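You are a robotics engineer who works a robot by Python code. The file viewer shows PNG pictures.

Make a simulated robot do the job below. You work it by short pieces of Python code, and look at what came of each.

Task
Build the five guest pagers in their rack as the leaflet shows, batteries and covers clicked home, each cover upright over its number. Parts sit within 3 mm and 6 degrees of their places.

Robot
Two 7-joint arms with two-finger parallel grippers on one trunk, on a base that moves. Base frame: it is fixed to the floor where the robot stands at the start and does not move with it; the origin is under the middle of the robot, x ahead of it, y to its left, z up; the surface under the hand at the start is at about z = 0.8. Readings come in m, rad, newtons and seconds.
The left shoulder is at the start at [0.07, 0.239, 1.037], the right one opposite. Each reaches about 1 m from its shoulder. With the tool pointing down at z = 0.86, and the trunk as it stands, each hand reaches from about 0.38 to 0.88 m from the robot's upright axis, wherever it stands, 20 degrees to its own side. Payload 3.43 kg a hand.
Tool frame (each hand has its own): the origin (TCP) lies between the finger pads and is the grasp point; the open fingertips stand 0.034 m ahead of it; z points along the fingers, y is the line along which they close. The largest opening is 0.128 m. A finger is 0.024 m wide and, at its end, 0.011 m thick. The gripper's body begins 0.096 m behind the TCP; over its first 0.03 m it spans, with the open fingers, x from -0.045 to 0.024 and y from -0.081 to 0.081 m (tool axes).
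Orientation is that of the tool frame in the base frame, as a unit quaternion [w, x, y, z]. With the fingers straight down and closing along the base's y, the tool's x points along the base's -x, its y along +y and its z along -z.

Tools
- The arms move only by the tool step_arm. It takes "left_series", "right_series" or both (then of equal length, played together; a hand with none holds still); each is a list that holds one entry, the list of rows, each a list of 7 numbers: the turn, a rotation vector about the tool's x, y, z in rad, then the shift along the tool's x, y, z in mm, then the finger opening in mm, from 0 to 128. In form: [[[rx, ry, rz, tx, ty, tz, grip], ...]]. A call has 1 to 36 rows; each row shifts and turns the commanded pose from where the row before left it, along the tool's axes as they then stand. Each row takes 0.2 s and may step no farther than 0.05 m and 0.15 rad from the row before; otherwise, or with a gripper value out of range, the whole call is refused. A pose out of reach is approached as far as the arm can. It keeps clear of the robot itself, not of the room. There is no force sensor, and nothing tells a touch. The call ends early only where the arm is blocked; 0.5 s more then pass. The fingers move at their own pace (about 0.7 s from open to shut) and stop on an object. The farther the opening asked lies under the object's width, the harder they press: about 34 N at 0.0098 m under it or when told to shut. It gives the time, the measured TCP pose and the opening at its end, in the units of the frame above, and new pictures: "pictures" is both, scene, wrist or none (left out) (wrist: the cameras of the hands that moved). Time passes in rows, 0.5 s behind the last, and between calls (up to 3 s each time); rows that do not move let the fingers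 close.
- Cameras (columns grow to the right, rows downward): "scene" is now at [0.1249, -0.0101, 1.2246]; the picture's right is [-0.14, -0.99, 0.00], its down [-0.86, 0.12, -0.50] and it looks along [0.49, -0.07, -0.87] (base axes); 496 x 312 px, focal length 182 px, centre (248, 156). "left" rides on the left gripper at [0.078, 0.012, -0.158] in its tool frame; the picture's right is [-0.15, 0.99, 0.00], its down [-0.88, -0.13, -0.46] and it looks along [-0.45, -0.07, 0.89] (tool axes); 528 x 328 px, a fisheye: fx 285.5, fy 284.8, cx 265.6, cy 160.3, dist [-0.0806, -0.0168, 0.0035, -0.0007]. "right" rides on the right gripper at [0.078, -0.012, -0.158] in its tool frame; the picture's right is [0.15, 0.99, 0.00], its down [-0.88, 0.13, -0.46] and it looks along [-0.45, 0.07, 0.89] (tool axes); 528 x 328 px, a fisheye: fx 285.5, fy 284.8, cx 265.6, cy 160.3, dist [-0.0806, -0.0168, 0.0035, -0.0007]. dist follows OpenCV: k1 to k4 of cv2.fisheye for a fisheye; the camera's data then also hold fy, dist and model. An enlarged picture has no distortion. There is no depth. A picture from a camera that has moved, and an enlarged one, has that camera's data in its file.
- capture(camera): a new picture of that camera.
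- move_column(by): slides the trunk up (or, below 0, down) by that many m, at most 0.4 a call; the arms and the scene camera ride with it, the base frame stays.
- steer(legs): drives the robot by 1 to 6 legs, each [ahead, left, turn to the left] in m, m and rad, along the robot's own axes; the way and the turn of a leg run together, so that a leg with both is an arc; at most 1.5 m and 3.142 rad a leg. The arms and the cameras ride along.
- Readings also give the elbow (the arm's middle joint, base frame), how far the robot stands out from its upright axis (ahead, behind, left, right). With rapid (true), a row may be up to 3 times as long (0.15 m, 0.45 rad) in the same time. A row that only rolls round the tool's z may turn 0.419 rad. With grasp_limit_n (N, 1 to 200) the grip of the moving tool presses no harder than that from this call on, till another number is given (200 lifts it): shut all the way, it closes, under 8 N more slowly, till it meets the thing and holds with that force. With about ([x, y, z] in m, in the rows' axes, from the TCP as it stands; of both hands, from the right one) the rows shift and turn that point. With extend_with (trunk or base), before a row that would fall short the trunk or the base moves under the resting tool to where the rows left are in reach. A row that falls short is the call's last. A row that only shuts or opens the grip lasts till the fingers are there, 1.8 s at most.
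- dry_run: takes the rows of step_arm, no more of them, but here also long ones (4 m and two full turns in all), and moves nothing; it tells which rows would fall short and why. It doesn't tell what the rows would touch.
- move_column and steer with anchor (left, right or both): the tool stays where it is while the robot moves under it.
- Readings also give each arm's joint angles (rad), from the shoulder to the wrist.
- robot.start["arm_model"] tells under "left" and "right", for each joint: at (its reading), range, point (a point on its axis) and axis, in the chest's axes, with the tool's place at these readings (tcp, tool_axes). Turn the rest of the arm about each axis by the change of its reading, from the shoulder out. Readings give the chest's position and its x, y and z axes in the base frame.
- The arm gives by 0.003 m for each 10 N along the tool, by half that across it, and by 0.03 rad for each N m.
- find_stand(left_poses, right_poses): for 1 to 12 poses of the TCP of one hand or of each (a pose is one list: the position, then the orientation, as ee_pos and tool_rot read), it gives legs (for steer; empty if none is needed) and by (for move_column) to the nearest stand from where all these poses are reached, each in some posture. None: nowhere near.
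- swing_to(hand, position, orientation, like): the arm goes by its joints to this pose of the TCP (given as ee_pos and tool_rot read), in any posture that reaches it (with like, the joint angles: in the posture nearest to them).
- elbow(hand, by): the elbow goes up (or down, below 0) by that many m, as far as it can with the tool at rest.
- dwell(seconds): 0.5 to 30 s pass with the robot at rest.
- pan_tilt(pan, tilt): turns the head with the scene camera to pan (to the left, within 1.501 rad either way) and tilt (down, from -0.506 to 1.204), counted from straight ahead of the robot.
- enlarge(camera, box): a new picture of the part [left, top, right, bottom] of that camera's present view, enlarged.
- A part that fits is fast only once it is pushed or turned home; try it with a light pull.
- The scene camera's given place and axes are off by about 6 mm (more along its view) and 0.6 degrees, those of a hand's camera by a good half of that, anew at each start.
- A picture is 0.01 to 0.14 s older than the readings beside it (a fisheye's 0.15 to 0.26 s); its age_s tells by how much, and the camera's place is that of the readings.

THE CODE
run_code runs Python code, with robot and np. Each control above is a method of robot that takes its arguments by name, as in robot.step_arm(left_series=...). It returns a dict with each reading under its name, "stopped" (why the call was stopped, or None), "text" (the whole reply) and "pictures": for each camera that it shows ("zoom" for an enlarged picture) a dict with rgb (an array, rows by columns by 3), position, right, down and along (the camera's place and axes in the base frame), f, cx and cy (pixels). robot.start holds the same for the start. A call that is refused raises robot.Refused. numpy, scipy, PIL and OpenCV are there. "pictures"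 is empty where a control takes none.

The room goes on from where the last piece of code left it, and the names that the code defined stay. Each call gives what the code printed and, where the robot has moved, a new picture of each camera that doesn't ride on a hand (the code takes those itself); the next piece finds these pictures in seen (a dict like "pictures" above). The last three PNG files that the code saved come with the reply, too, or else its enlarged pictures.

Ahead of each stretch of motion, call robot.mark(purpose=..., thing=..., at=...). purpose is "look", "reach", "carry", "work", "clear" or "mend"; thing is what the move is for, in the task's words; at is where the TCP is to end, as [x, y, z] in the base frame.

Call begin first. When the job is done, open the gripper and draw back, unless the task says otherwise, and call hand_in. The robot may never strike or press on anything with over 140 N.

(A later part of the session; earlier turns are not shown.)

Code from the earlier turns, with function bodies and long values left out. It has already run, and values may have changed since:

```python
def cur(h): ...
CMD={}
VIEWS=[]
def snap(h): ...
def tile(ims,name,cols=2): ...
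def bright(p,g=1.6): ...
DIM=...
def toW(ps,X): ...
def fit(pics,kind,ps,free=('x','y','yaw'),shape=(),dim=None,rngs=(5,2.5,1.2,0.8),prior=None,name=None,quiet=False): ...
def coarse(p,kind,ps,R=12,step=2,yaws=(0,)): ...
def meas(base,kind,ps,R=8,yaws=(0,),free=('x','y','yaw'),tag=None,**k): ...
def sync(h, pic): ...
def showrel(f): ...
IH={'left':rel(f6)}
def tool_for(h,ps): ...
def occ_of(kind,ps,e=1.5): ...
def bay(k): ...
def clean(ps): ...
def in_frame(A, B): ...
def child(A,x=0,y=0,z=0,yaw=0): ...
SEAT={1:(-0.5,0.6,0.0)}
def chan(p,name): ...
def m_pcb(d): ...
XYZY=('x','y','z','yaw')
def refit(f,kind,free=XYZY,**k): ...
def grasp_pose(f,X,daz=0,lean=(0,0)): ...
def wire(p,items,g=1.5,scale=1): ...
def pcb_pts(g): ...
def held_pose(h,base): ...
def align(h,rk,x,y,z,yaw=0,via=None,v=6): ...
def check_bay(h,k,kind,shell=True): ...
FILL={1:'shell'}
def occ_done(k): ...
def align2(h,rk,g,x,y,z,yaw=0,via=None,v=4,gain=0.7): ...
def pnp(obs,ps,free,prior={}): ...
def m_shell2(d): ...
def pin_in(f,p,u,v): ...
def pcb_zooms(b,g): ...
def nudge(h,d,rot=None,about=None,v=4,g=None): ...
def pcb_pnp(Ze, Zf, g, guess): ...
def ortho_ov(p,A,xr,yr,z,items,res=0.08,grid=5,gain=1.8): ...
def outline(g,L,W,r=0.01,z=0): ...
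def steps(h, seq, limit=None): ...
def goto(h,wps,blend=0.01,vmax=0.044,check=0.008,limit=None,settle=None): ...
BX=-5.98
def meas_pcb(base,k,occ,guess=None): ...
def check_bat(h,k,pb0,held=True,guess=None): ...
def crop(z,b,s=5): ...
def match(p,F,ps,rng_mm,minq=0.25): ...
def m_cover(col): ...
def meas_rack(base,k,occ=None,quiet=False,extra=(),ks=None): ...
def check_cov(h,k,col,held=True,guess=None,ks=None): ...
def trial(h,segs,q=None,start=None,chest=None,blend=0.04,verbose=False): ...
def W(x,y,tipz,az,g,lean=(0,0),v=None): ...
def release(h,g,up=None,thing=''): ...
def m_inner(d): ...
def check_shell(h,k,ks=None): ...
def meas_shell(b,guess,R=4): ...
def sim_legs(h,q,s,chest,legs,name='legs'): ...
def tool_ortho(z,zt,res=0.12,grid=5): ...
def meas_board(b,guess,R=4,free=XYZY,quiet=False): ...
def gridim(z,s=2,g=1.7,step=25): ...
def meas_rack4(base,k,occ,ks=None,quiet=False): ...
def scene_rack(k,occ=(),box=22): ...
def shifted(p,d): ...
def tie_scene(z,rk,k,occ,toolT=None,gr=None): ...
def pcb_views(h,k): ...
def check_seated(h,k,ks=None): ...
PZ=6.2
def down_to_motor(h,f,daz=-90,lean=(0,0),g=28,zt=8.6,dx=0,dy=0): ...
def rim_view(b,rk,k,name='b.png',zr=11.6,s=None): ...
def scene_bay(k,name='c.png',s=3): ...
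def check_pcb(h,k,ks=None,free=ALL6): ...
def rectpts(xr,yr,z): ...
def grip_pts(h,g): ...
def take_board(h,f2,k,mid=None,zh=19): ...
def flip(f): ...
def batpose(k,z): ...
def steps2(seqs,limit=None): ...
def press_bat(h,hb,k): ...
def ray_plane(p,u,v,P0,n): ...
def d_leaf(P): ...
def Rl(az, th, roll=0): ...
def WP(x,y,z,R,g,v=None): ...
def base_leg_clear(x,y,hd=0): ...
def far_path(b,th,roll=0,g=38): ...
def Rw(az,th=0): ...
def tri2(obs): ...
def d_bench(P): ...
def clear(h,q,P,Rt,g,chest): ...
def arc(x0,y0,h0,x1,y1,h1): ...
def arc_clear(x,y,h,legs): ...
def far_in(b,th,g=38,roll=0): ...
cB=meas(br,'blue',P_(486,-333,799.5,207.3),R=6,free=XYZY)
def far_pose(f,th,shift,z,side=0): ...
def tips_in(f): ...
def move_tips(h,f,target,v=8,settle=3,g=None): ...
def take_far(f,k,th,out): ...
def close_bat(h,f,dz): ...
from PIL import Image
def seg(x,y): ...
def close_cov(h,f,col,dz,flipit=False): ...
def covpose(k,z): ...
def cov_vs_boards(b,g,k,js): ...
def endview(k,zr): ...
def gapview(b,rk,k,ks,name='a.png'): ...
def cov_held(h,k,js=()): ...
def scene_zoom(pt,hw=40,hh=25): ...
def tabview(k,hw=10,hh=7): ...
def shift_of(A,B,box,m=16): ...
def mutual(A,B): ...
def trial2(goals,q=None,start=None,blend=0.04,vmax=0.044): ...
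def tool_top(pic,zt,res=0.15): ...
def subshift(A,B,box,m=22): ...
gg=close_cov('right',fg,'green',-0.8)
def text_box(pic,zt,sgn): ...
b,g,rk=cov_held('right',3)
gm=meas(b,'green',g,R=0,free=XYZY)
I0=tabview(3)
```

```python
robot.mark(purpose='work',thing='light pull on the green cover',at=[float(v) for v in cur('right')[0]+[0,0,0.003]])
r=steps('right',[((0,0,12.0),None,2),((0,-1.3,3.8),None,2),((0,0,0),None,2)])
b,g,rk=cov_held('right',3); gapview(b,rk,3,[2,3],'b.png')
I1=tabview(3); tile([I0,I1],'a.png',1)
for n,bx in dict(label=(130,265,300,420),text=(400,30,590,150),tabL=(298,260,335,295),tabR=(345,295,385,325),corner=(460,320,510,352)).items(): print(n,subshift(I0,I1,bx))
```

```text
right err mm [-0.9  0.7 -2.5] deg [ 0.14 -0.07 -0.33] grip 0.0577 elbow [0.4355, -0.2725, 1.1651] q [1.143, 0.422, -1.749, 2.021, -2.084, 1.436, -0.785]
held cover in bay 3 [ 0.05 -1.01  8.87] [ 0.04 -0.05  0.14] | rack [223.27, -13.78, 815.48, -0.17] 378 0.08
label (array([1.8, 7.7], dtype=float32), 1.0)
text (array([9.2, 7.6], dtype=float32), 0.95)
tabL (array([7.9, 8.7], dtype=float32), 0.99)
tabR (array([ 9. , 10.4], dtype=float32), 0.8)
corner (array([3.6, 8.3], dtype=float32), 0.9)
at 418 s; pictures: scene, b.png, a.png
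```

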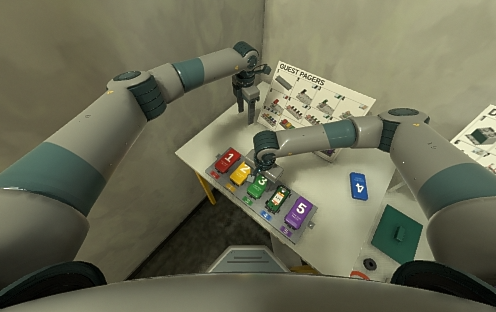

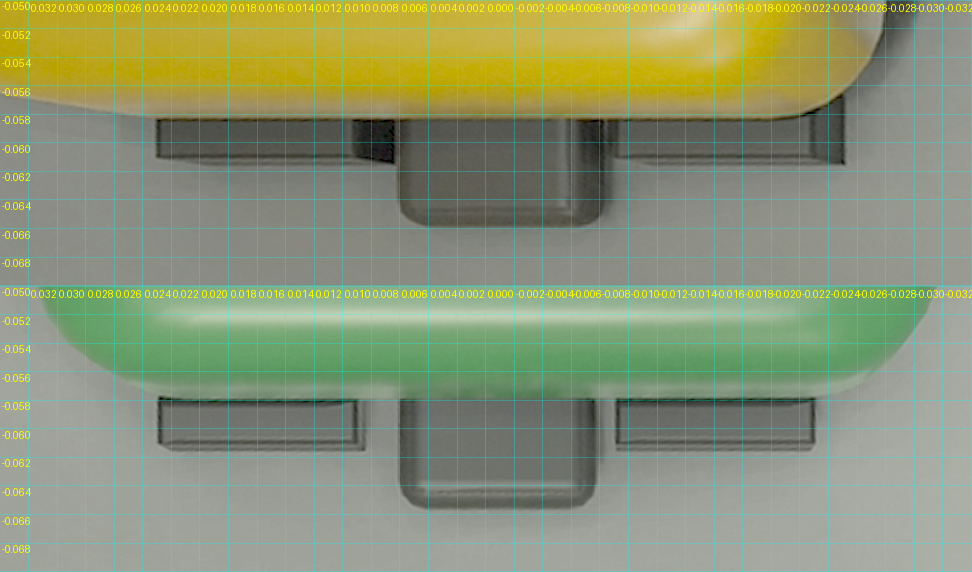

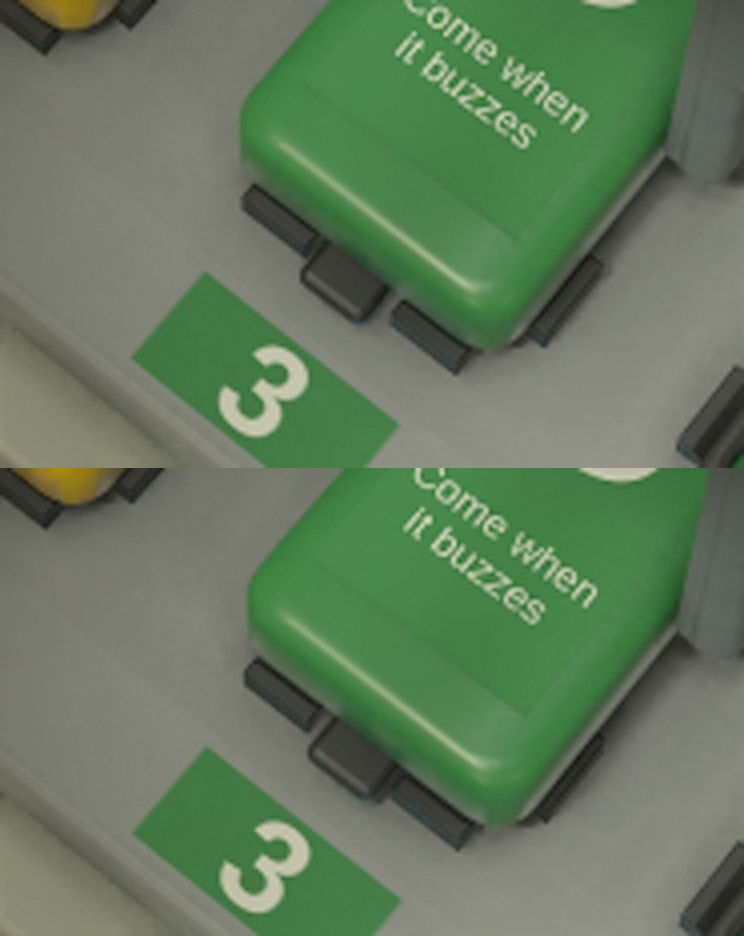

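```python
robot.mark(purpose='carry',thing='pager 3 back on its seat',at=[float(v) for v in cur('right')[0]-[0,0,0.002]])
r=steps('right',[((0,0.3,-3.6),None,2),((0,0,0),None,1)])
b,g,rk=cov_held('right',3)
release('right',72,thing='green cover'); FILL[3]='cover'
P,R,g=CMD['right']
wR=[(P+[0,0,0.035],R,72,20),W(330,-170,875,115,72),W(470,-315,872,35,72),W(485,-333,852,27.3,72,v=20)]
q,st=trial('right',[('to blue',wR),('down',[W(485,-333,804,27.3,72)]),('carry',[W(485,-333,835,27.3,0),W(400,-260,870,80,0),W(240,-120,865,175,0),W(224,-103,845,180,0)]),('down',[W(224,-103,815,180,0)])])
```

```text
right err mm [-0.3  0.9 -1.6] deg [ 0.14 -0.18 -0.33] grip 0.0577 elbow [0.434, -0.2762, 1.1614] q [1.14, 0.421, -1.751, 2.016, -2.091, 1.431, -0.789]
held cover in bay 3 [ 0.1  -0.92  7.08] [ 0.03 -0.14  0.08] | rack [224.11, -13.52, 814.54, -0.15] 362 0.09
right grip 0.0715
to blue: right 23 rows; min {'back': 252, 'left': 399, 'leafA': 175, 'leafG': 101, 'table': 193, 'bench': 91} err 0.0000 limit 0.26 end q [ 0.91  1.32 -1.4   1.99 -1.93  1.21  0.93] sw 102 elbow [ 0.404 -0.635  1.254]
down: right 3 rows; min {'back': 252, 'left': 707, 'leafA': 157, 'leafG': 82, 'table': 152, 'bench': 84} err 0.0000 limit 0.55 end q [ 0.84  1.26 -1.44  1.9  -1.99  1.12  0.93] sw 105 elbow [ 0.407 -0.621  1.233]
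carry: right 22 rows; min {'back': 252, 'left': 487, 'leafA': 162, 'leafG': 88, 'table': 167, 'bench': 92} err 0.0000 limit 0.21 end q [ 0.91  0.61 -1.52  2.25 -2.2   1.64 -0.86] sw 75 elbow [ 0.425 -0.375  1.11 ]
down: right 3 rows; min {'back': 325, 'left': 487, 'leafA': 211, 'leafG': 277, 'table': 163, 'bench': 165} err 0.0000 limit 0.28 end q [ 0.85  0.61 -1.52  2.19 -2.27  1.61 -0.9 ] sw 74 elbow [ 0.413 -0.384  1.092]
at 420 s; pictures: scene, 1366_zoom.png, 1367_zoom.png, 1368_zoom.png
```

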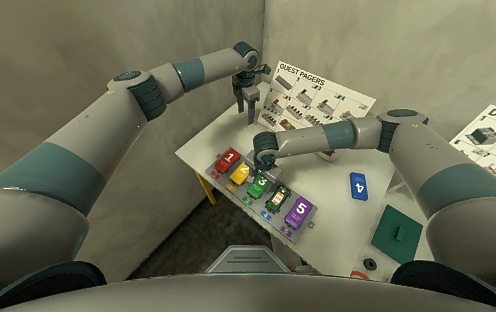

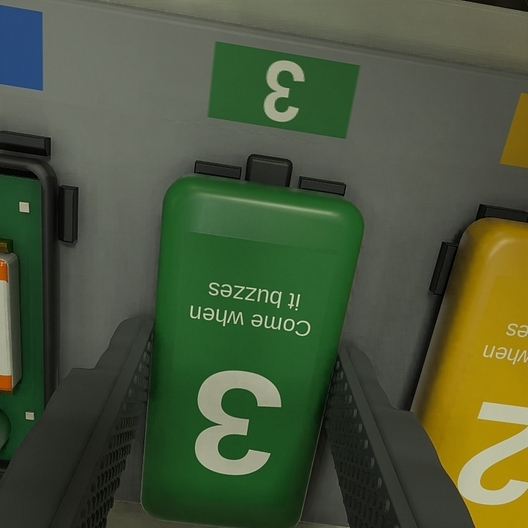

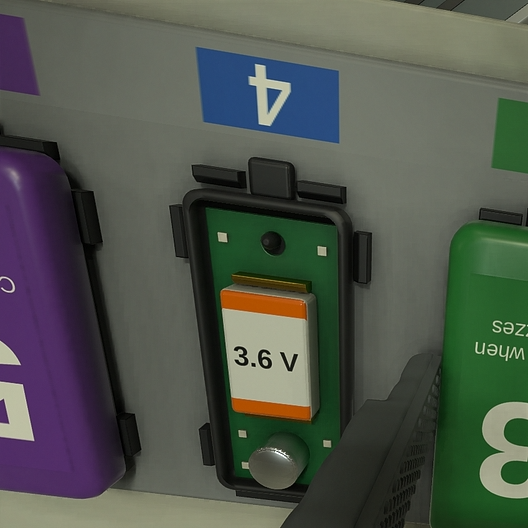

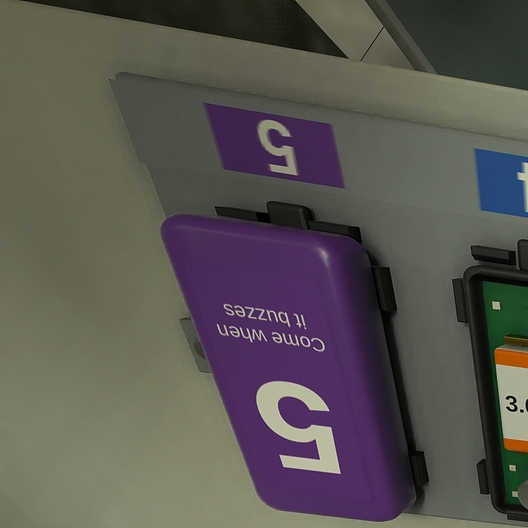

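```python
robot.mark(purpose='reach',thing='blue cover',at=[0.485,-0.333,0.886])
r=goto('right',wR,blend=0.03,settle=2)
br=snap('right'); fb=meas(br,'blue',clean(cB),R=6,free=XYZY); showrel(fb); print(tips_in(fb)); fb['img'].save('a.png')
zs=scene_zoom(toW(bay(3),[[-10,0,5]]),76,48); Image.fromarray((255*(zs['rgb']/255.)**0.7).astype(np.uint8)).resize((992,624),Image.BICUBIC).save('b.png')
```

```text
right err mm [-0.6 -0.7 -1. ] deg [ 0.05 -0.22  0.13] grip 0.0715 elbow [0.4002, -0.6373, 1.2535] q [0.852, 1.312, -1.354, 1.993, -1.951, 1.21, 0.935]
blue {'x': 485.82, 'y': -332.77, 'z': 797.47, 'yaw': 207.34, 'n': 94.0, 'rms': 0.09} of 112 {}
  in tool [ 1.68 -0.36 87.71] ypr [179.87  -0.21  -0.07]
[ 1.8747  0.3011 53.7076]
at 426 s; pictures: scene, a.png, b.png
```

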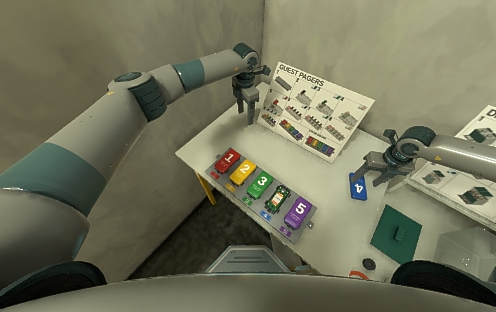

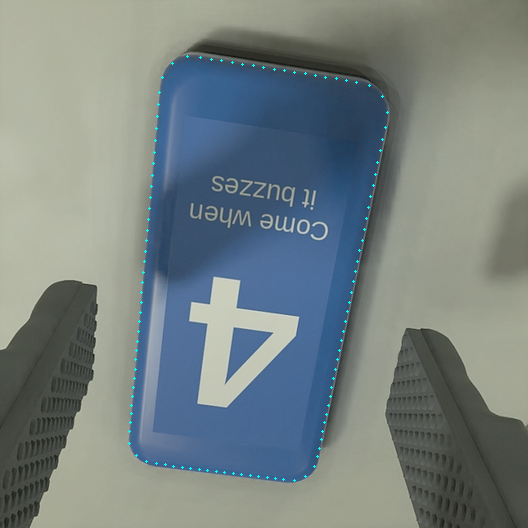

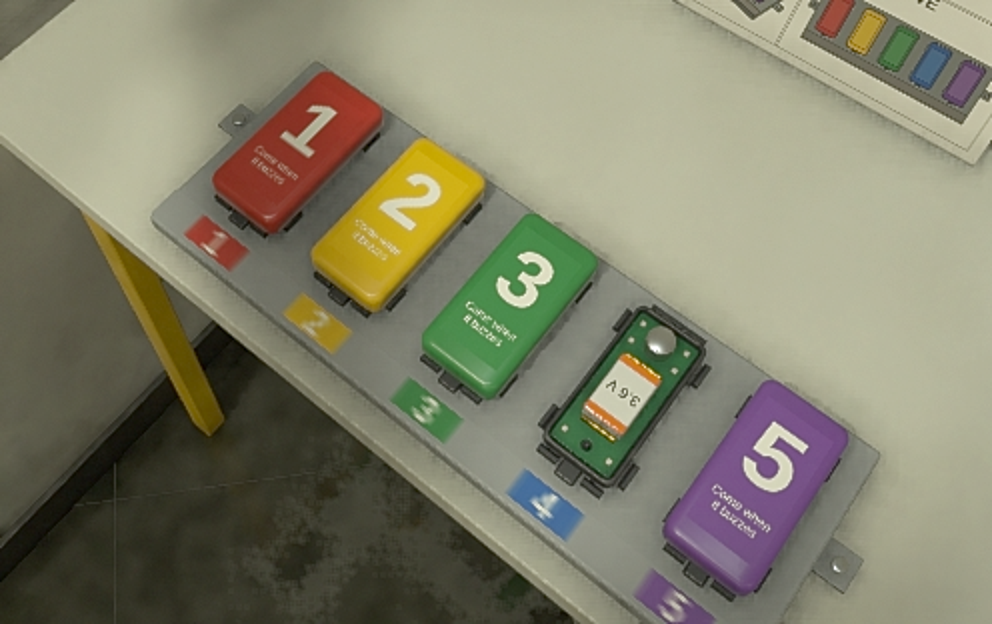

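```python
L=[(i,v.get('tag'),round(v['t'],1),v['h'],round(v['grip'] or 0,3),(v['tool'][0]*1000).round(0)) for i,v in enumerate(VIEWS) if v.get('tag') in ('bat','pcb') and 't' in v]
from collections import OrderedDict
D=OrderedDict()
for i,tag,t,h,gw,p in L:
    if p[0]<260: D.setdefault((t,h),dict(p=p,g=gw)).setdefault(tag,[]).append(i)
for k,v in D.items():
    if 'bat' in v: print(k,v)
```

```text
(75.1, 'left') {'p': array([246., 167., 896.]), 'g': 0.026, 'pcb': [73], 'bat': [76]}
(108.4, 'left') {'p': array([218., 162., 871.]), 'g': 0.027, 'bat': [108], 'pcb': [111]}
(109.3, 'left') {'p': array([216., 165., 864.]), 'g': 0.027, 'bat': [112], 'pcb': [113]}
(110.6, 'left') {'p': array([215., 165., 861.]), 'g': 0.027, 'bat': [114], 'pcb': [115]}
(111.7, 'left') {'p': array([216., 165., 862.]), 'g': 0.036, 'bat': [116], 'pcb': [117]}
(116.4, 'left') {'p': array([217., 166., 891.]), 'g': 0.072, 'bat': [119], 'pcb': [120]}
(118.6, 'left') {'p': array([215., 165., 863.]), 'g': 0.036, 'bat': [121], 'pcb': [122]}
(120.9, 'left') {'p': array([214., 166., 865.]), 'g': 0.028, 'bat': [123], 'pcb': [124]}
(122.9, 'left') {'p': array([214., 163., 862.]), 'g': 0.036, 'bat': [127], 'pcb': [128]}
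(271.5, 'right') {'p': array([ 218., -190.,  876.]), 'g': 0.027, 'bat': [369], 'pcb': [370]}
(272.8, 'right') {'p': array([ 218., -192.,  866.]), 'g': 0.027, 'bat': [372], 'pcb': [373]}
(274.5, 'right') {'p': array([ 218., -191.,  862.]), 'g': 0.027, 'bat': [375], 'pcb': [376]}
(275.0, 'right') {'p': array([ 218., -193.,  862.]), 'g': 0.036, 'bat': [378], 'pcb': [379]}
(282.2, 'right') {'p': array([ 218., -192.,  904.]), 'g': 0.042, 'bat': [380], 'pcb': [381]}
(282.2, 'left') {'p': array([218.,  79., 877.]), 'g': 0.027, 'bat': [382], 'pcb': [383]}
(283.5, 'left') {'p': array([218.,  76., 867.]), 'g': 0.027, 'bat': [384], 'pcb': [385]}
(285.0, 'left') {'p': array([216.,  75., 863.]), 'g': 0.036, 'bat': [386], 'pcb': [387]}
(286.0, 'left') {'p': array([216.,  75., 863.]), 'g': 0.029, 'bat': [388], 'pcb': [389]}
(291.8, 'left') {'p': array([218.,  75., 900.]), 'g': 0.042, 'bat': [390], 'pcb': [391]}
(315.2, 'right') {'p': array([ 224., -102.,  878.]), 'g': 0, 'bat': [400], 'pcb': [401]}
(326.7, 'right') {'p': array([ 217., -104.,  878.]), 'g': 0.027, 'bat': [406], 'pcb': [407]}
(327.8, 'right') {'p': array([ 217., -103.,  869.]), 'g': 0.027, 'bat': [408], 'pcb': [409]}
(329.5, 'right') {'p': array([ 217., -102.,  861.]), 'g': 0.034, 'bat': [410], 'pcb': [411]}
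(335.5, 'right') {'p': array([ 218., -104.,  899.]), 'g': 0.038, 'bat': [412, 414], 'pcb': [413, 415]}
(356.2, 'right') {'p': array([215., -16., 878.]), 'g': 0.027, 'bat': [422], 'pcb': [423]}
(357.4, 'right') {'p': array([215., -14., 867.]), 'g': 0.027, 'bat': [424], 'pcb': [425]}
(358.4, 'right') {'p': array([216., -15., 861.]), 'g': 0.027, 'bat': [426], 'pcb': [427]}
(359.2, 'right') {'p': array([215., -14., 861.]), 'g': 0.036, 'bat': [428], 'pcb': [429]}
(364.7, 'right') {'p': array([217., -15., 897.]), 'g': 0.071, 'bat': [430], 'pcb': [431, 437, 438, 439]}
at 426 s; pictures: none, as the robot has not moved
```

```python
def refit_pair(ib,ip,k,zb):
    pv=VIEWS[ip]; bv=VIEWS[ib]
    if 'T' not in pv: print('no T')
    pg=child(bay(k),0,0,PZ,0); bg=child(bay(k),BX,0,PZ+zb,0)
    hb=fit(bv,'bat',coarse(bv,'bat',bg,4,1,(0,)),free=XYZY,rngs=(2.5,1.5,1,.8),quiet=True)
    pv=dict(pv); pv['occ']=occ_of('bat',hb,.5); pv.pop('_mask',None); d=dict(DIM['pcb'],full=1)
    pb=fit(pv,'pcb',coarse(pv,'pcb',pg,4,1,(0,)),free=XYZY,dim=d,rngs=(2.5,1.5,1,.8),quiet=True)
    t,a=in_frame(pb,hb); return (t-[BX,0,0]).round(2),round(a[0],2),hb['n'],pb['n'],round(pb['rms'],2)
for name,k,prs in (('bat1',1,[(116,117),(119,120),(121,122),(123,124),(127,128)]),('bat5',5,[(378,379),(380,381)]),('bat2',2,[(386,387),(388,389),(390,391)]),('bat4',4,[(410,411),(412,413),(414,415)]),('bat3',3,[(428,429),(430,431)])):
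    for ib,ip in prs: print(name,round(VIEWS[ib]['t'],1),refit_pair(ib,ip,k,1.5))
tile([Image.fromarray(bright(VIEWS[i],1.5)['rgb']) for i in (122,124,411,415)],'a.png',2)
```

```text
bat1 111.7 (array([-0.76,  0.91,  1.2 ]), np.float64(0.11), 55, 130, 0.12)
bat1 116.4 (array([-0.7 ,  0.16,  0.77]), np.float64(0.52), 60, 163, 0.12)
bat1 118.6 (array([-0.76,  0.15,  1.06]), np.float64(0.49), 54, 131, 0.1)
bat1 120.9 (array([-1.04,  0.36,  0.08]), np.float64(0.47), 47, 121, 0.1)
bat1 122.9 (array([-0.74,  0.17,  1.15]), np.float64(0.51), 54, 132, 0.11)
bat5 275.0 (array([-0.34, -0.06,  1.3 ]), np.float64(-0.57), 60, 136, 0.06)
bat5 282.2 (array([-0.5 ,  0.03,  1.37]), np.float64(-0.55), 60, 155, 0.07)
bat2 285.0 (array([-0.33,  1.88,  0.93]), np.float64(0.3), 59, 138, 0.12)
bat2 286.0 (array([-0.42,  0.05,  0.6 ]), np.float64(0.22), 53, 127, 0.11)
bat2 291.8 (array([-0.62,  0.11,  1.2 ]), np.float64(0.28), 60, 163, 0.15)
bat4 329.5 (array([0.27, 0.02, 2.05]), np.float64(-0.09), 60, 99, 0.11)
bat4 335.5 (array([0.33, 0.03, 1.77]), np.float64(-0.09), 60, 130, 0.11)
bat4 335.5 (array([-0. ,  0. ,  1.5]), np.float64(0.0), 0, 0, 9)
bat3 359.2 (array([-0.04,  0.62,  2.03]), np.float64(-0.03), 57, 115, 0.09)
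bat3 364.7 (array([0.37, 0.04, 1.6 ]), np.float64(-0.07), 57, 155, 0.11)
at 426 s; pictures: a.png
```

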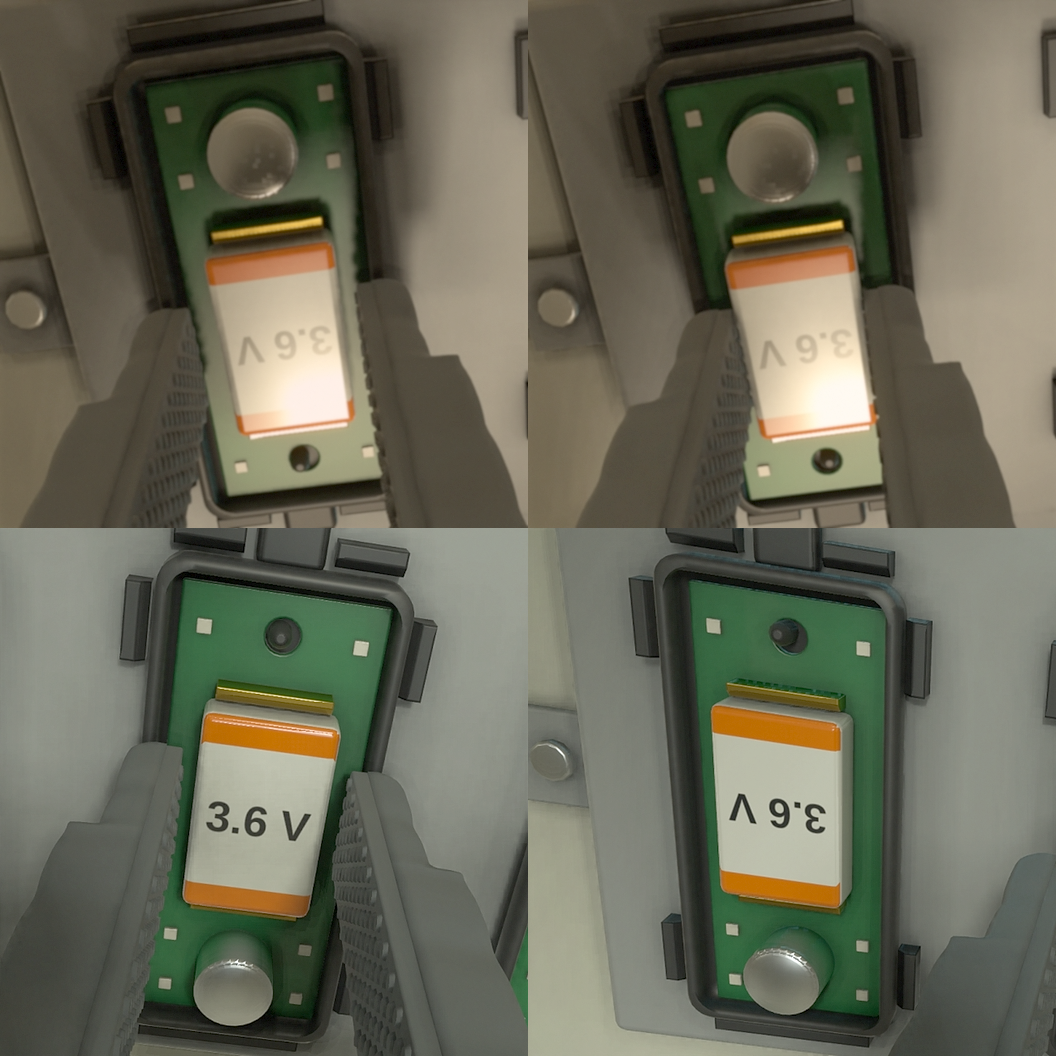

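```python
sync('right',fb['pic'])
Pg,Rg=grasp_pose(fb,[0,0,6.0],180); Pr=CMD['right'][0]
robot.mark(purpose='reach',thing='blue cover',at=[float(v) for v in Pg])
r=goto('right',[(np.array([Pg[0],Pg[1],Pr[2]-0.02]),Rg,72,15),(Pg,Rg,72,12)],blend=0.01,settle=2)
br=snap('right'); fb=meas(br,'blue',clean(fb),R=3,free=XYZY); showrel(fb); print(tips_in(fb),fb['pic']['T'][0]); fb['img'].save('a.png')
```

```text
right err mm [ 1.7 -0.2 -1.3] deg [-0.22  0.42 -0.27] grip 0.0715 elbow [0.4066, -0.6214, 1.2337] q [0.864, 1.262, -1.452, 1.904, -1.979, 1.129, 0.937]
blue {'x': 484.92, 'y': -333.57, 'z': 795.61, 'yaw': 207.37, 'n': 90.0, 'rms': 0.08} of 102 {}
  in tool [-2.44  0.02 41.1 ] ypr [-179.7     0.4    -0.04]
[-2.4906 -0.0068  7.0814] [ 0.4873 -0.3323  0.8367]
at 427 s; pictures: scene, a.png
```

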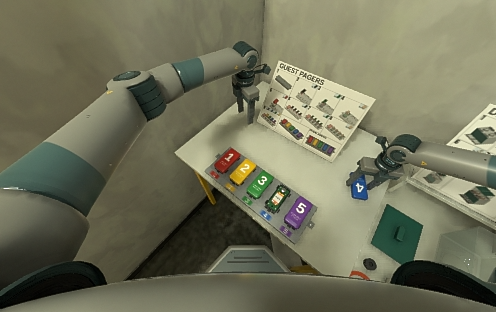

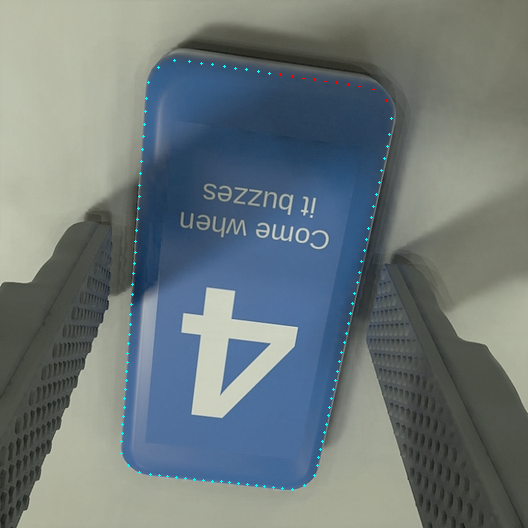

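```python
gb=close_cov('right',fb,'blue',0.0)
print('green',text_box(gg['pic'],38.24-18.3,-1)[0]); tb,m=text_box(gb['pic'],38.24-18.3,-1); print('blue',tb)
tile([tool_top(gg['pic'],40.6-18.3),tool_top(gb['pic'],37.6-18.3)],'a.png',2); print(gb['pic']['T'][0])
```

```text
right err mm [ 1.2  0.8 -1. ] deg [ 0.08  0.14 -0.38] grip 0.0577 elbow [0.4064, -0.624, 1.231] q [0.86, 1.265, -1.452, 1.908, -1.984, 1.121, 0.941]
blue {'x': 485.43, 'y': -333.34, 'z': 797.93, 'yaw': 207.12, 'n': 72.0, 'rms': 0.16} of 85 {}
  in tool [-2.29 -0.04 38.57] ypr [-179.86    0.08    0.08]
green {'w': np.float64(36.05), 'yc': np.float64(-0.08), 'x0': np.float64(30.75), 'x1': np.float64(18.25)}
blue {'w': np.float64(36.6), 'yc': np.float64(-0.2), 'x0': np.float64(29.65), 'x1': np.float64(17.0)}
[ 0.4876 -0.3324  0.8365]
at 428 s; pictures: scene, b.png, a.png
```

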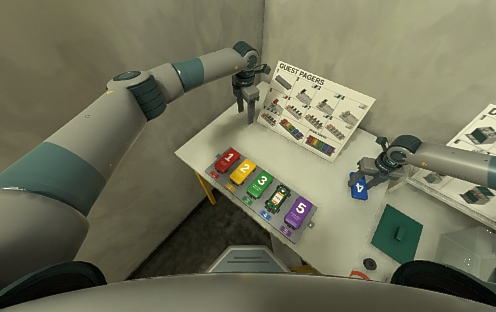

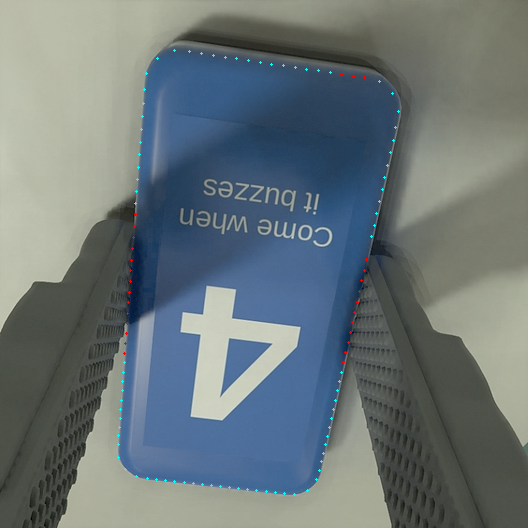

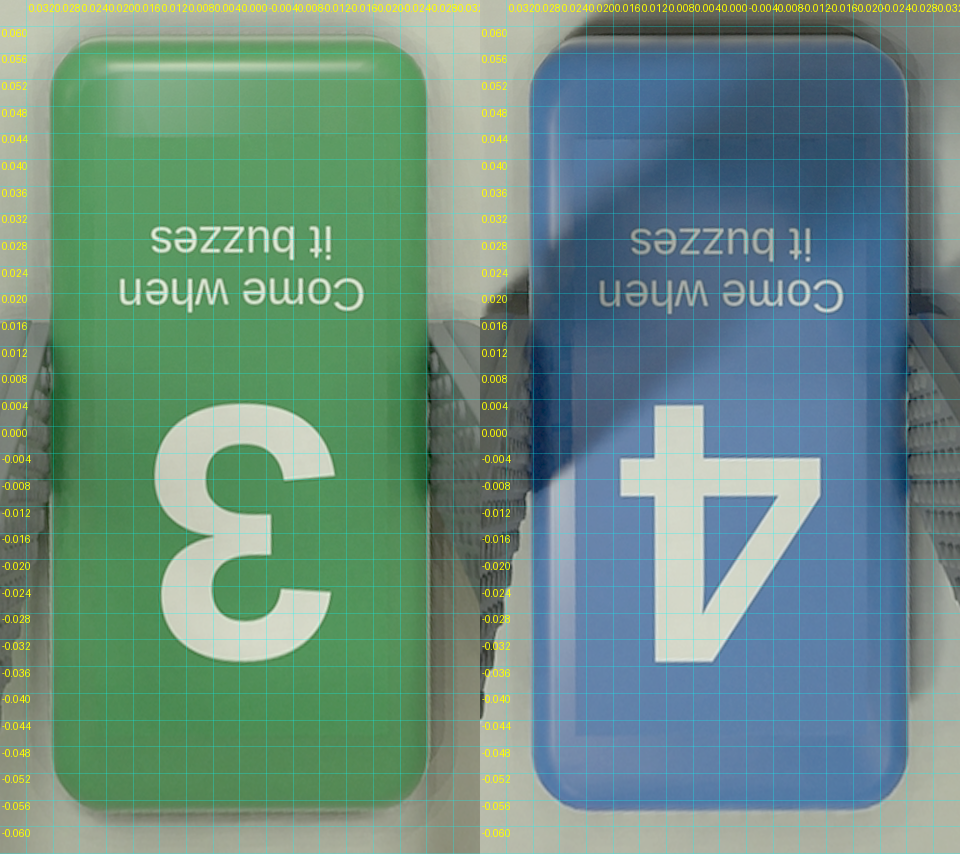

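```python
IH['right']=(np.array([-1.4,-0.2,37.8])/1000,IH['right'][1]); SEAT[4]=(-0.2,1.0,0.1)
Pt,Rt=tool_for('right',covpose(4,26)); Ph,_=tool_for('right',covpose(4,46))
P,R,g=CMD['right']
wR=[(P+[-0.003,0.003,0.035],R,0,20),W(400,-255,872,80,0),(Ph+[0.02,-0.012,0.003],Rt,0,None),(Pt,Rt,0,12)]
trial('right',[('carry',wR)],blend=0.025)
robot.mark(purpose='carry',thing='blue cover onto pager 4',at=[float(v) for v in Pt])
r=goto('right',wR,blend=0.025,vmax=0.04)
b,g,rk=cov_held('right',4); gapview(b,rk,4,[3,4,5])
gm=meas(b,'blue',g,R=0,free=XYZY); showrel(gm); tile([gm['img'],rk['img']],'b.png')
```

```text
carry: right 25 rows; min {'back': 250, 'left': 487, 'leafA': 159, 'leafG': 68, 'table': 165, 'bench': 92} err 0.0000 limit 0.21 end q [ 0.92  0.6  -1.53  2.25 -2.19  1.65 -0.84] sw 75 elbow [ 0.427 -0.372  1.109]
right err mm [-1.  -0.6  0.6] deg [-0.26 -0.04 -0.07] grip 0.0577 elbow [0.4454, -0.3478, 1.1617] q [1.096, 0.59, -1.754, 2.258, -2.162, 1.499, -0.724]
held cover in bay 4 [-2.39  0.57 25.92] [ 0.18 -0.05 -0.23] | rack [224.34, -103.94, 814.61, -0.1] 257 0.09
blue {'x': 221.56, 'y': -103.4, 'z': 841.03, 'yaw': -0.14, 'pitch': -0.05, 'roll': -0.23, 'n': 74.0, 'rms': 0.15} of 86 {}
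  in tool [-1.01 -0.24 37.29] ypr [179.92   0.08   0.08]
at 434 s; pictures: scene, a.png, b.png
```

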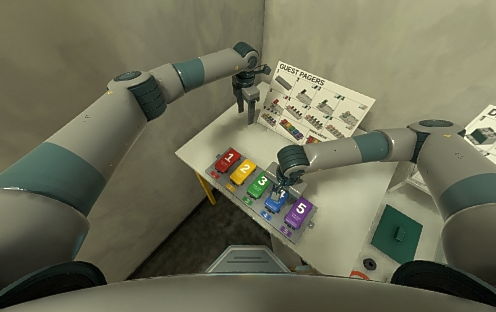

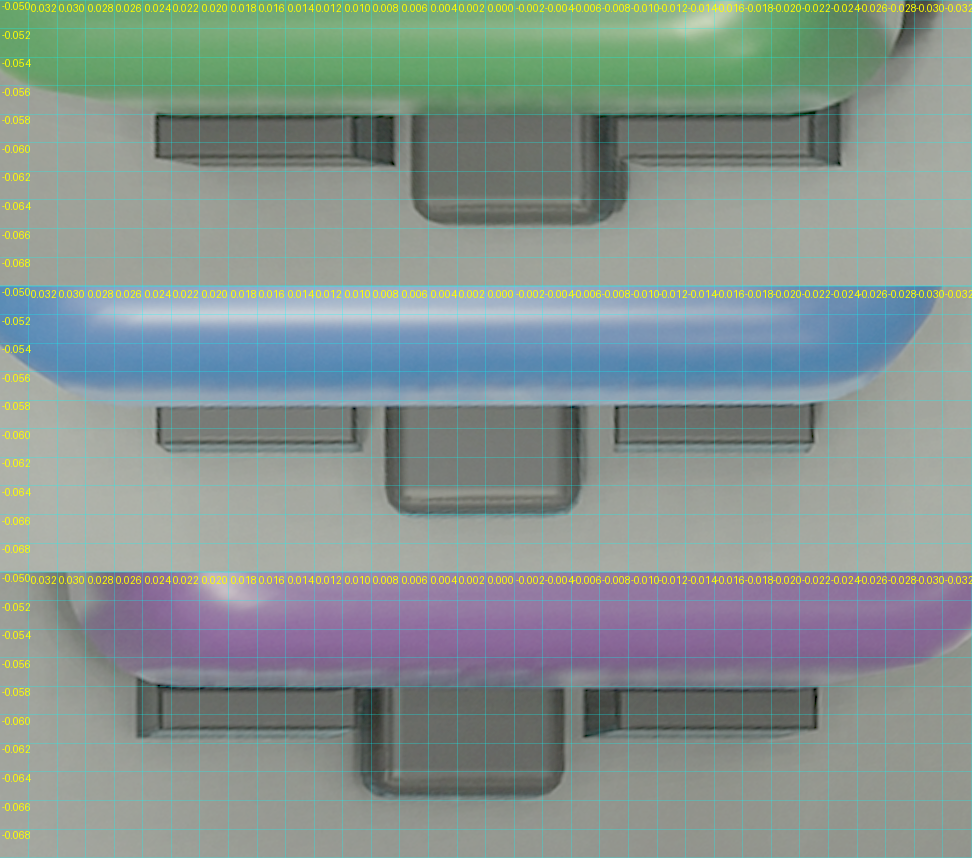

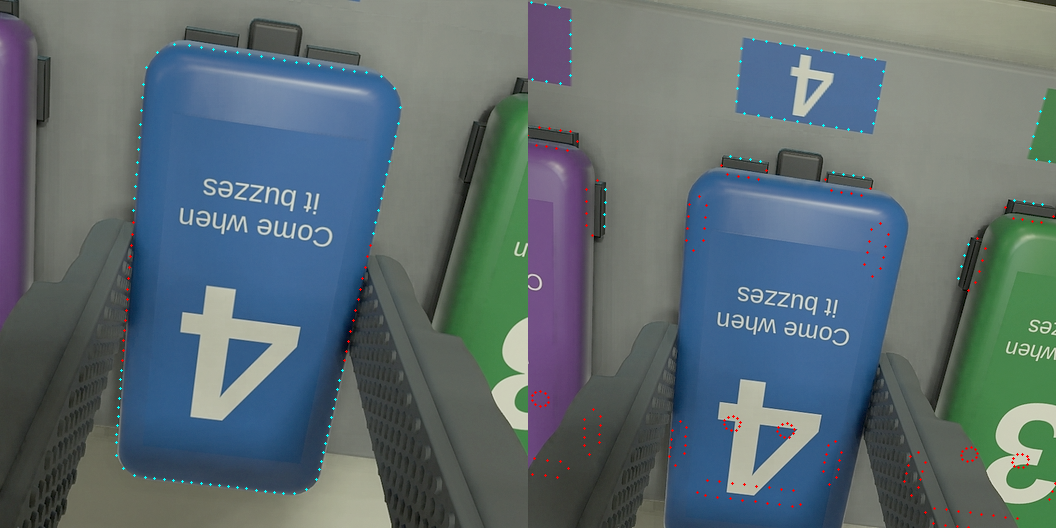

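```python
pv=dict(VIEWS[413]); pv['occ']=occ_of('shell',bay(4)); pv.pop('_mask',None)
d=dict(DIM['rack'],bays=(4,),ref=4)
rk4=fit(pv,'rack',bay(4),free=XYZY,dim=d,rngs=(3,2,1.2,.8))
S=child(rk4,-0.3,0.6,0,0.3)
I=ortho_ov(pv,rk4,(-60,58),(-33,33),10.6,[(outline(S,103.2,44.0,3,10.6),(255,255,0)),(outline(S,109.4,50.9,5.8,10.6),(0,255,255))],0.09,5,2.2); I.save('a.png'); print(I.size)
```

```text
rack {'x': 222.98, 'y': -104.7, 'z': 818.18, 'yaw': -0.07, 'n': 26.0, 'rms': 0.03} of 27 {}
(734, 1312)
at 434 s; pictures: a.png
```

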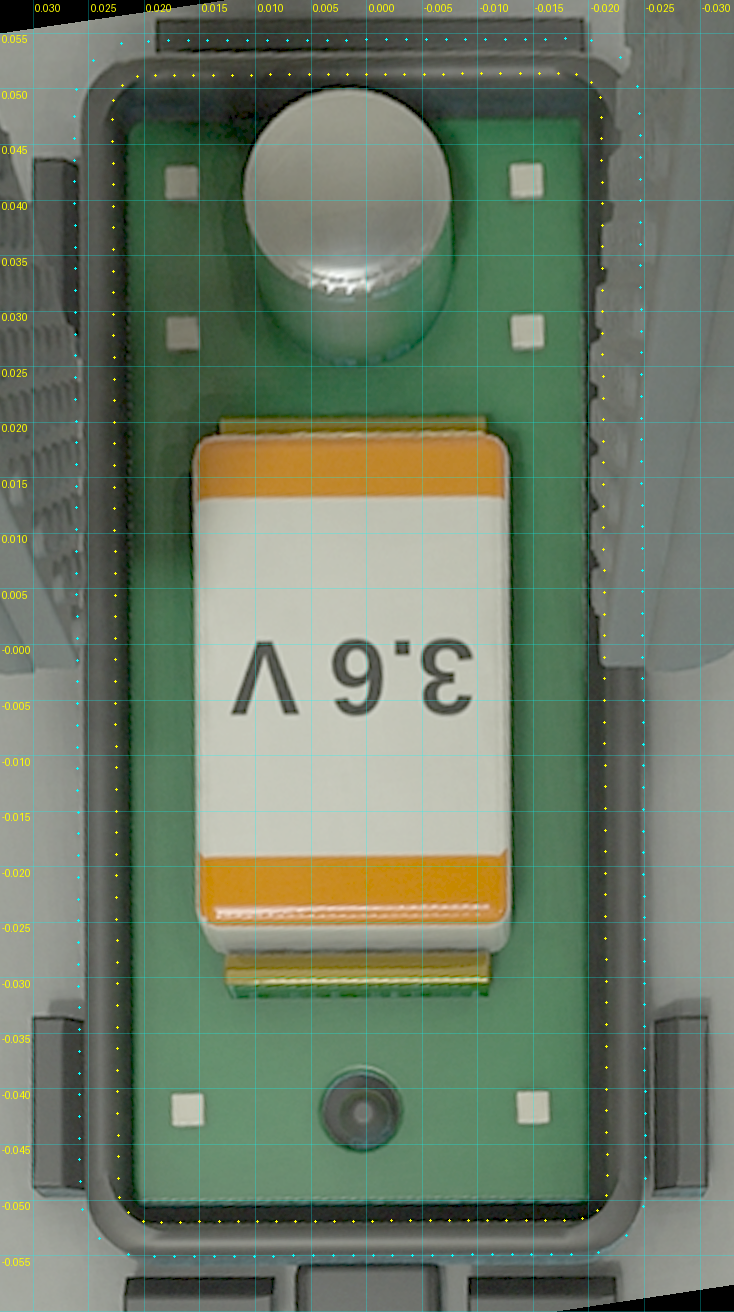

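```python
SEAT[4]=(-0.55,0.4,0.25)
r=steps('right',[((1.8,-0.15,-11.0),(0,0,0.05),3),((0,0,0),None,2)])
b,g,rk=cov_held('right',4); gapview(b,rk,4,[3,4])
```

```text
right err mm [-1.2  0.3 -0.5] deg [-0.26 -0.04 -0.12] grip 0.0577 elbow [0.4448, -0.3504, 1.1546] q [1.084, 0.59, -1.761, 2.232, -2.178, 1.482, -0.742]
held cover in bay 4 [ 0.28  1.86 15.78] [ 0.12 -0.1  -0.24] | rack [224.1, -104.37, 814.55, -0.03] 282 0.08
at 435 s; pictures: scene, a.png
```

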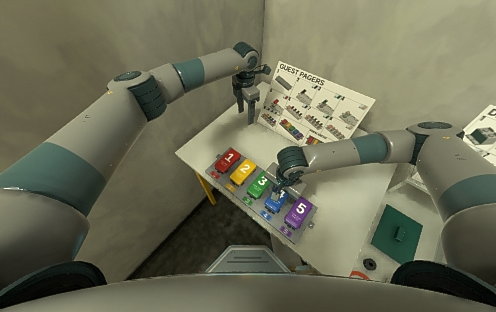

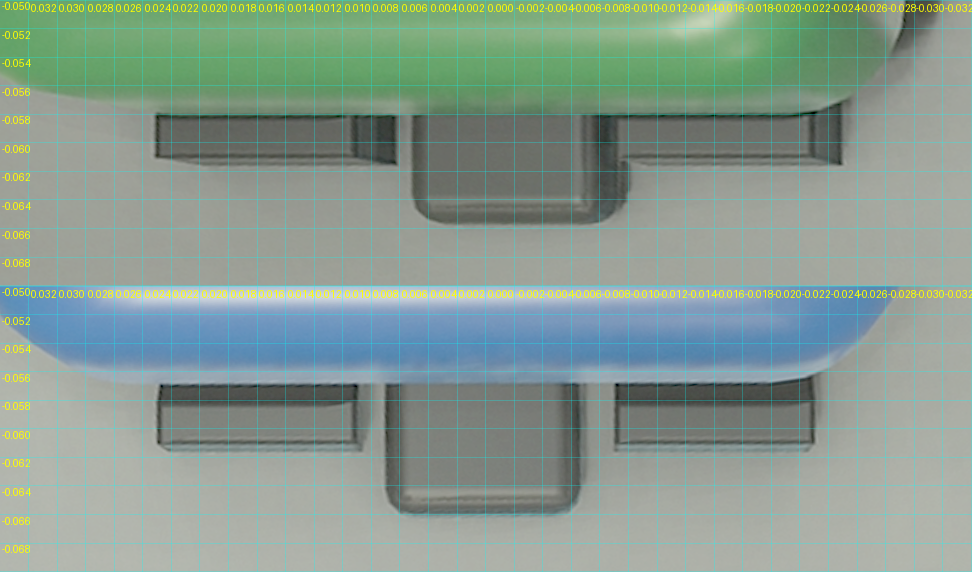

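```python
r=steps('right',[((-0.8,-1.45,-2.8),(0,0,0.1),2),((0,0,0),None,2)])
b,g,rk=cov_held('right',4); gapview(b,rk,4,[3,4])
```

```text
right err mm [-1.8  1.7 -1.3] deg [-0.26 -0.04 -0.22] grip 0.0577 elbow [0.4447, -0.3489, 1.1529] q [1.077, 0.59, -1.766, 2.231, -2.189, 1.48, -0.742]
held cover in bay 4 [-0.68  0.62 11.85] [ 0.17 -0.07 -0.23] | rack [223.72, -103.53, 814.04, -0.1] 285 0.09
at 436 s; pictures: scene, a.png
```

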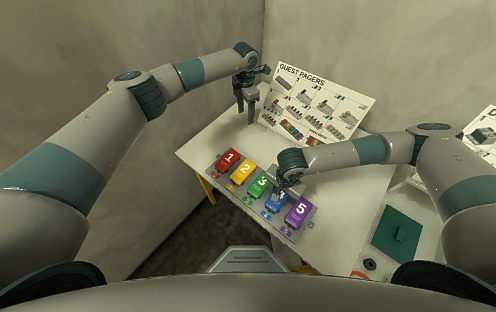

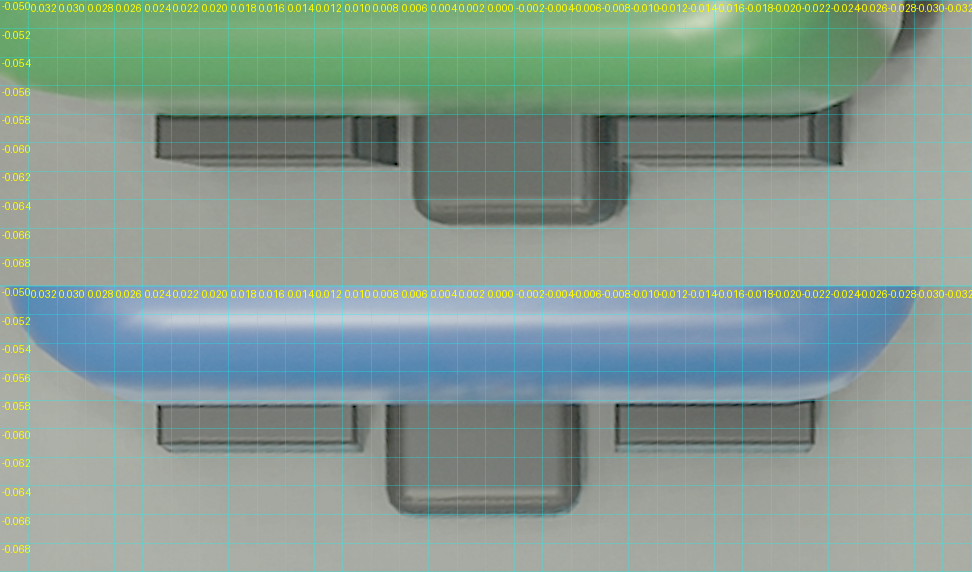

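```python
r=steps('right',[((0.15,-0.2,-6.0),None,3),((0,0,0),None,2)])
b,g,rk=cov_held('right',4); gapview(b,rk,4,[3,4])
gm=meas(b,'blue',g,R=0,free=XYZY); showrel(gm)
```

```text
right err mm [-1.6  1.6 -0.4] deg [-0.03  0.19 -0.22] grip 0.0577 elbow [0.4425, -0.348, 1.1496] q [1.068, 0.592, -1.77, 2.224, -2.199, 1.47, -0.747]
held cover in bay 4 [-1.43  0.24  6.41] [ 0.19  0.09 -0.04] | rack [224.72, -103.96, 814.59, -0.17] 230 0.08
blue {'x': 223.02, 'y': -103.69, 'z': 821.33, 'yaw': -0.19, 'pitch': 0.09, 'roll': -0.04, 'n': 72.0, 'rms': 0.18} of 86 {}
  in tool [-1.13 -0.19 37.47] ypr [179.93   0.08   0.08]
at 438 s; pictures: scene, a.png
```

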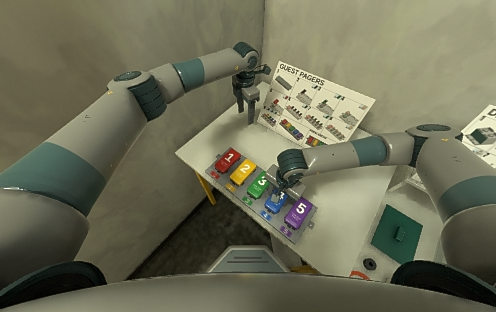

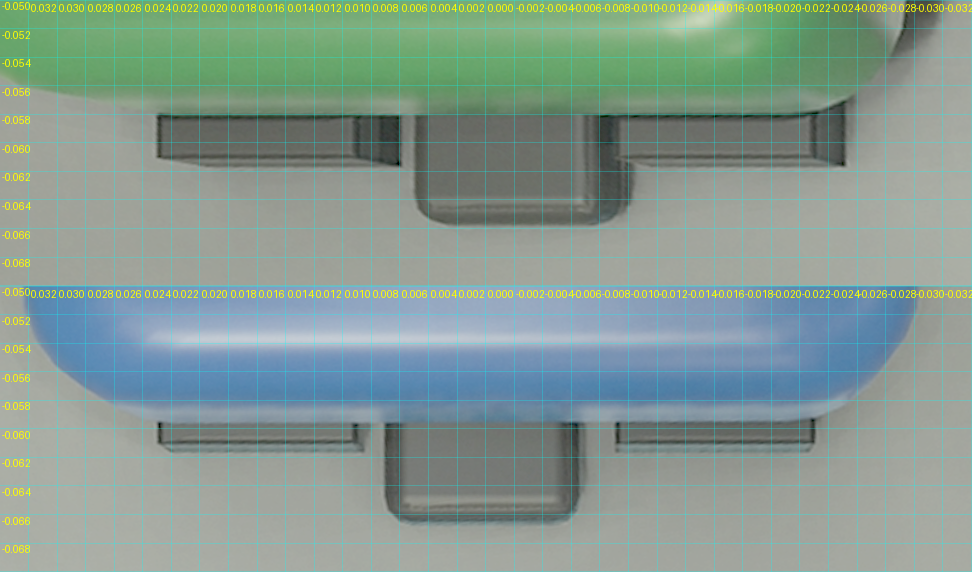

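```python
robot.mark(purpose='work',thing='press blue cover home',at=[float(v) for v in cur('right')[0]-[0,0,0.001]])
r=steps('right',[((0.3,0,-11.0),None,5),((0,0,0),None,2)])
b,g,rk=cov_held('right',4); gapview(b,rk,4,[3,4])
gm=meas(b,'blue',g,R=0,free=XYZY); showrel(gm); I0=tabview(4); I0.save('b.png')
```

```text
right err mm [-2.   1.7 10.3] deg [ 0.08  0.08 -0.11] grip 0.0577 elbow [0.4454, -0.3508, 1.1493] q [1.066, 0.592, -1.768, 2.22, -2.199, 1.468, -0.752]
held cover in bay 4 [-1.23  0.37  6.89] [0.19 0.   0.04] | rack [224.44, -103.98, 813.85, -0.09] 238 0.09
blue {'x': 222.97, 'y': -103.58, 'z': 821.0, 'yaw': -0.16, 'pitch': 0.0, 'roll': 0.04, 'n': 75.0, 'rms': 0.19} of 86 {}
  in tool [-1.16 -0.18 37.54] ypr [179.88   0.08   0.08]
at 439 s; pictures: scene, a.png, b.png
```

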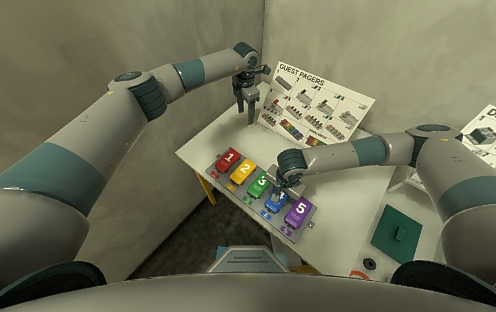

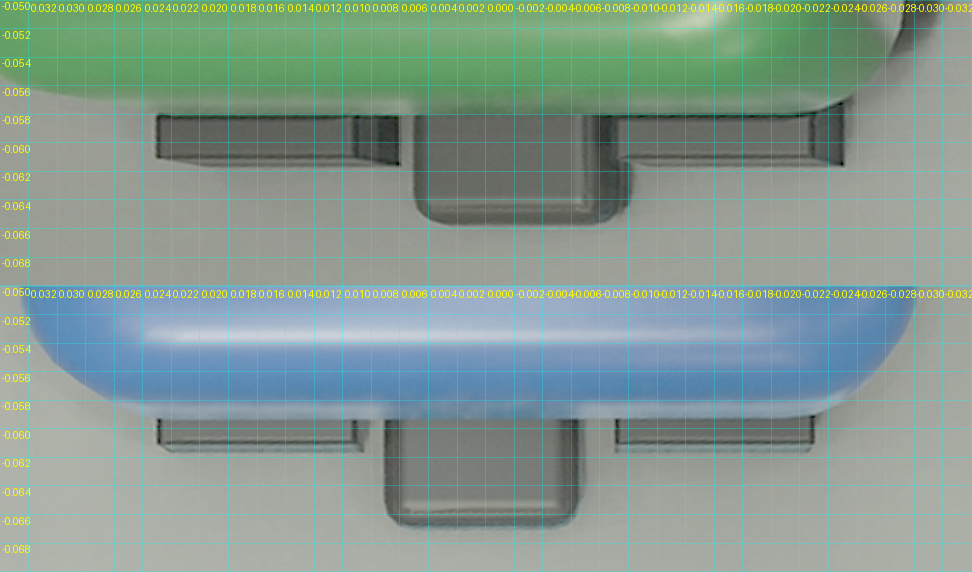

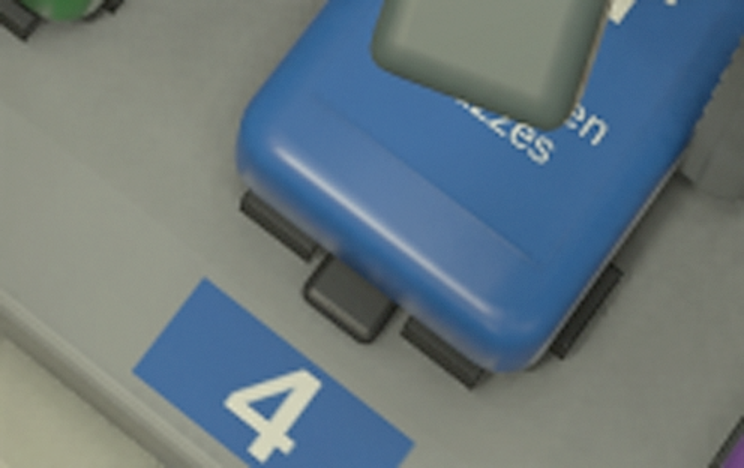

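```python
robot.mark(purpose='work',thing='light pull on the blue cover',at=[float(v) for v in cur('right')[0]+[0,0,0.003]])
r=steps('right',[((0,0,11.5),None,2),((0.9,0,3.8),None,2),((0,0,0),None,2)])
b,g,rk=cov_held('right',4); gapview(b,rk,4,[3,4],'b.png')
I1=tabview(4); tile([I0,I1],'a.png',1)
for n,bx in dict(label=(130,270,300,420),tabL=(298,272,335,310),tabR=(345,315,385,348),corner=(470,345,520,378)).items(): print(n,subshift(I0,I1,bx))
```

```text
right err mm [-2.6  0.   0.2] deg [-0.26 -0.04  0.12] grip 0.0577 elbow [0.4458, -0.3509, 1.1501] q [1.072, 0.592, -1.766, 2.234, -2.194, 1.48, -0.744]
held cover in bay 4 [-1.49 -1.17  9.97] [ 0.12 -0.07 -0.18] | rack [224.67, -102.94, 815.39, 0.25] 251 0.09
label (array([0.3, 7. ], dtype=float32), 1.0)
tabL (array([9.6, 7. ], dtype=float32), 0.97)
tabR (array([11.5,  7.8], dtype=float32), 0.9)
corner (array([7., 6.], dtype=float32), 0.93)
at 440 s; pictures: scene, b.png, a.png
```

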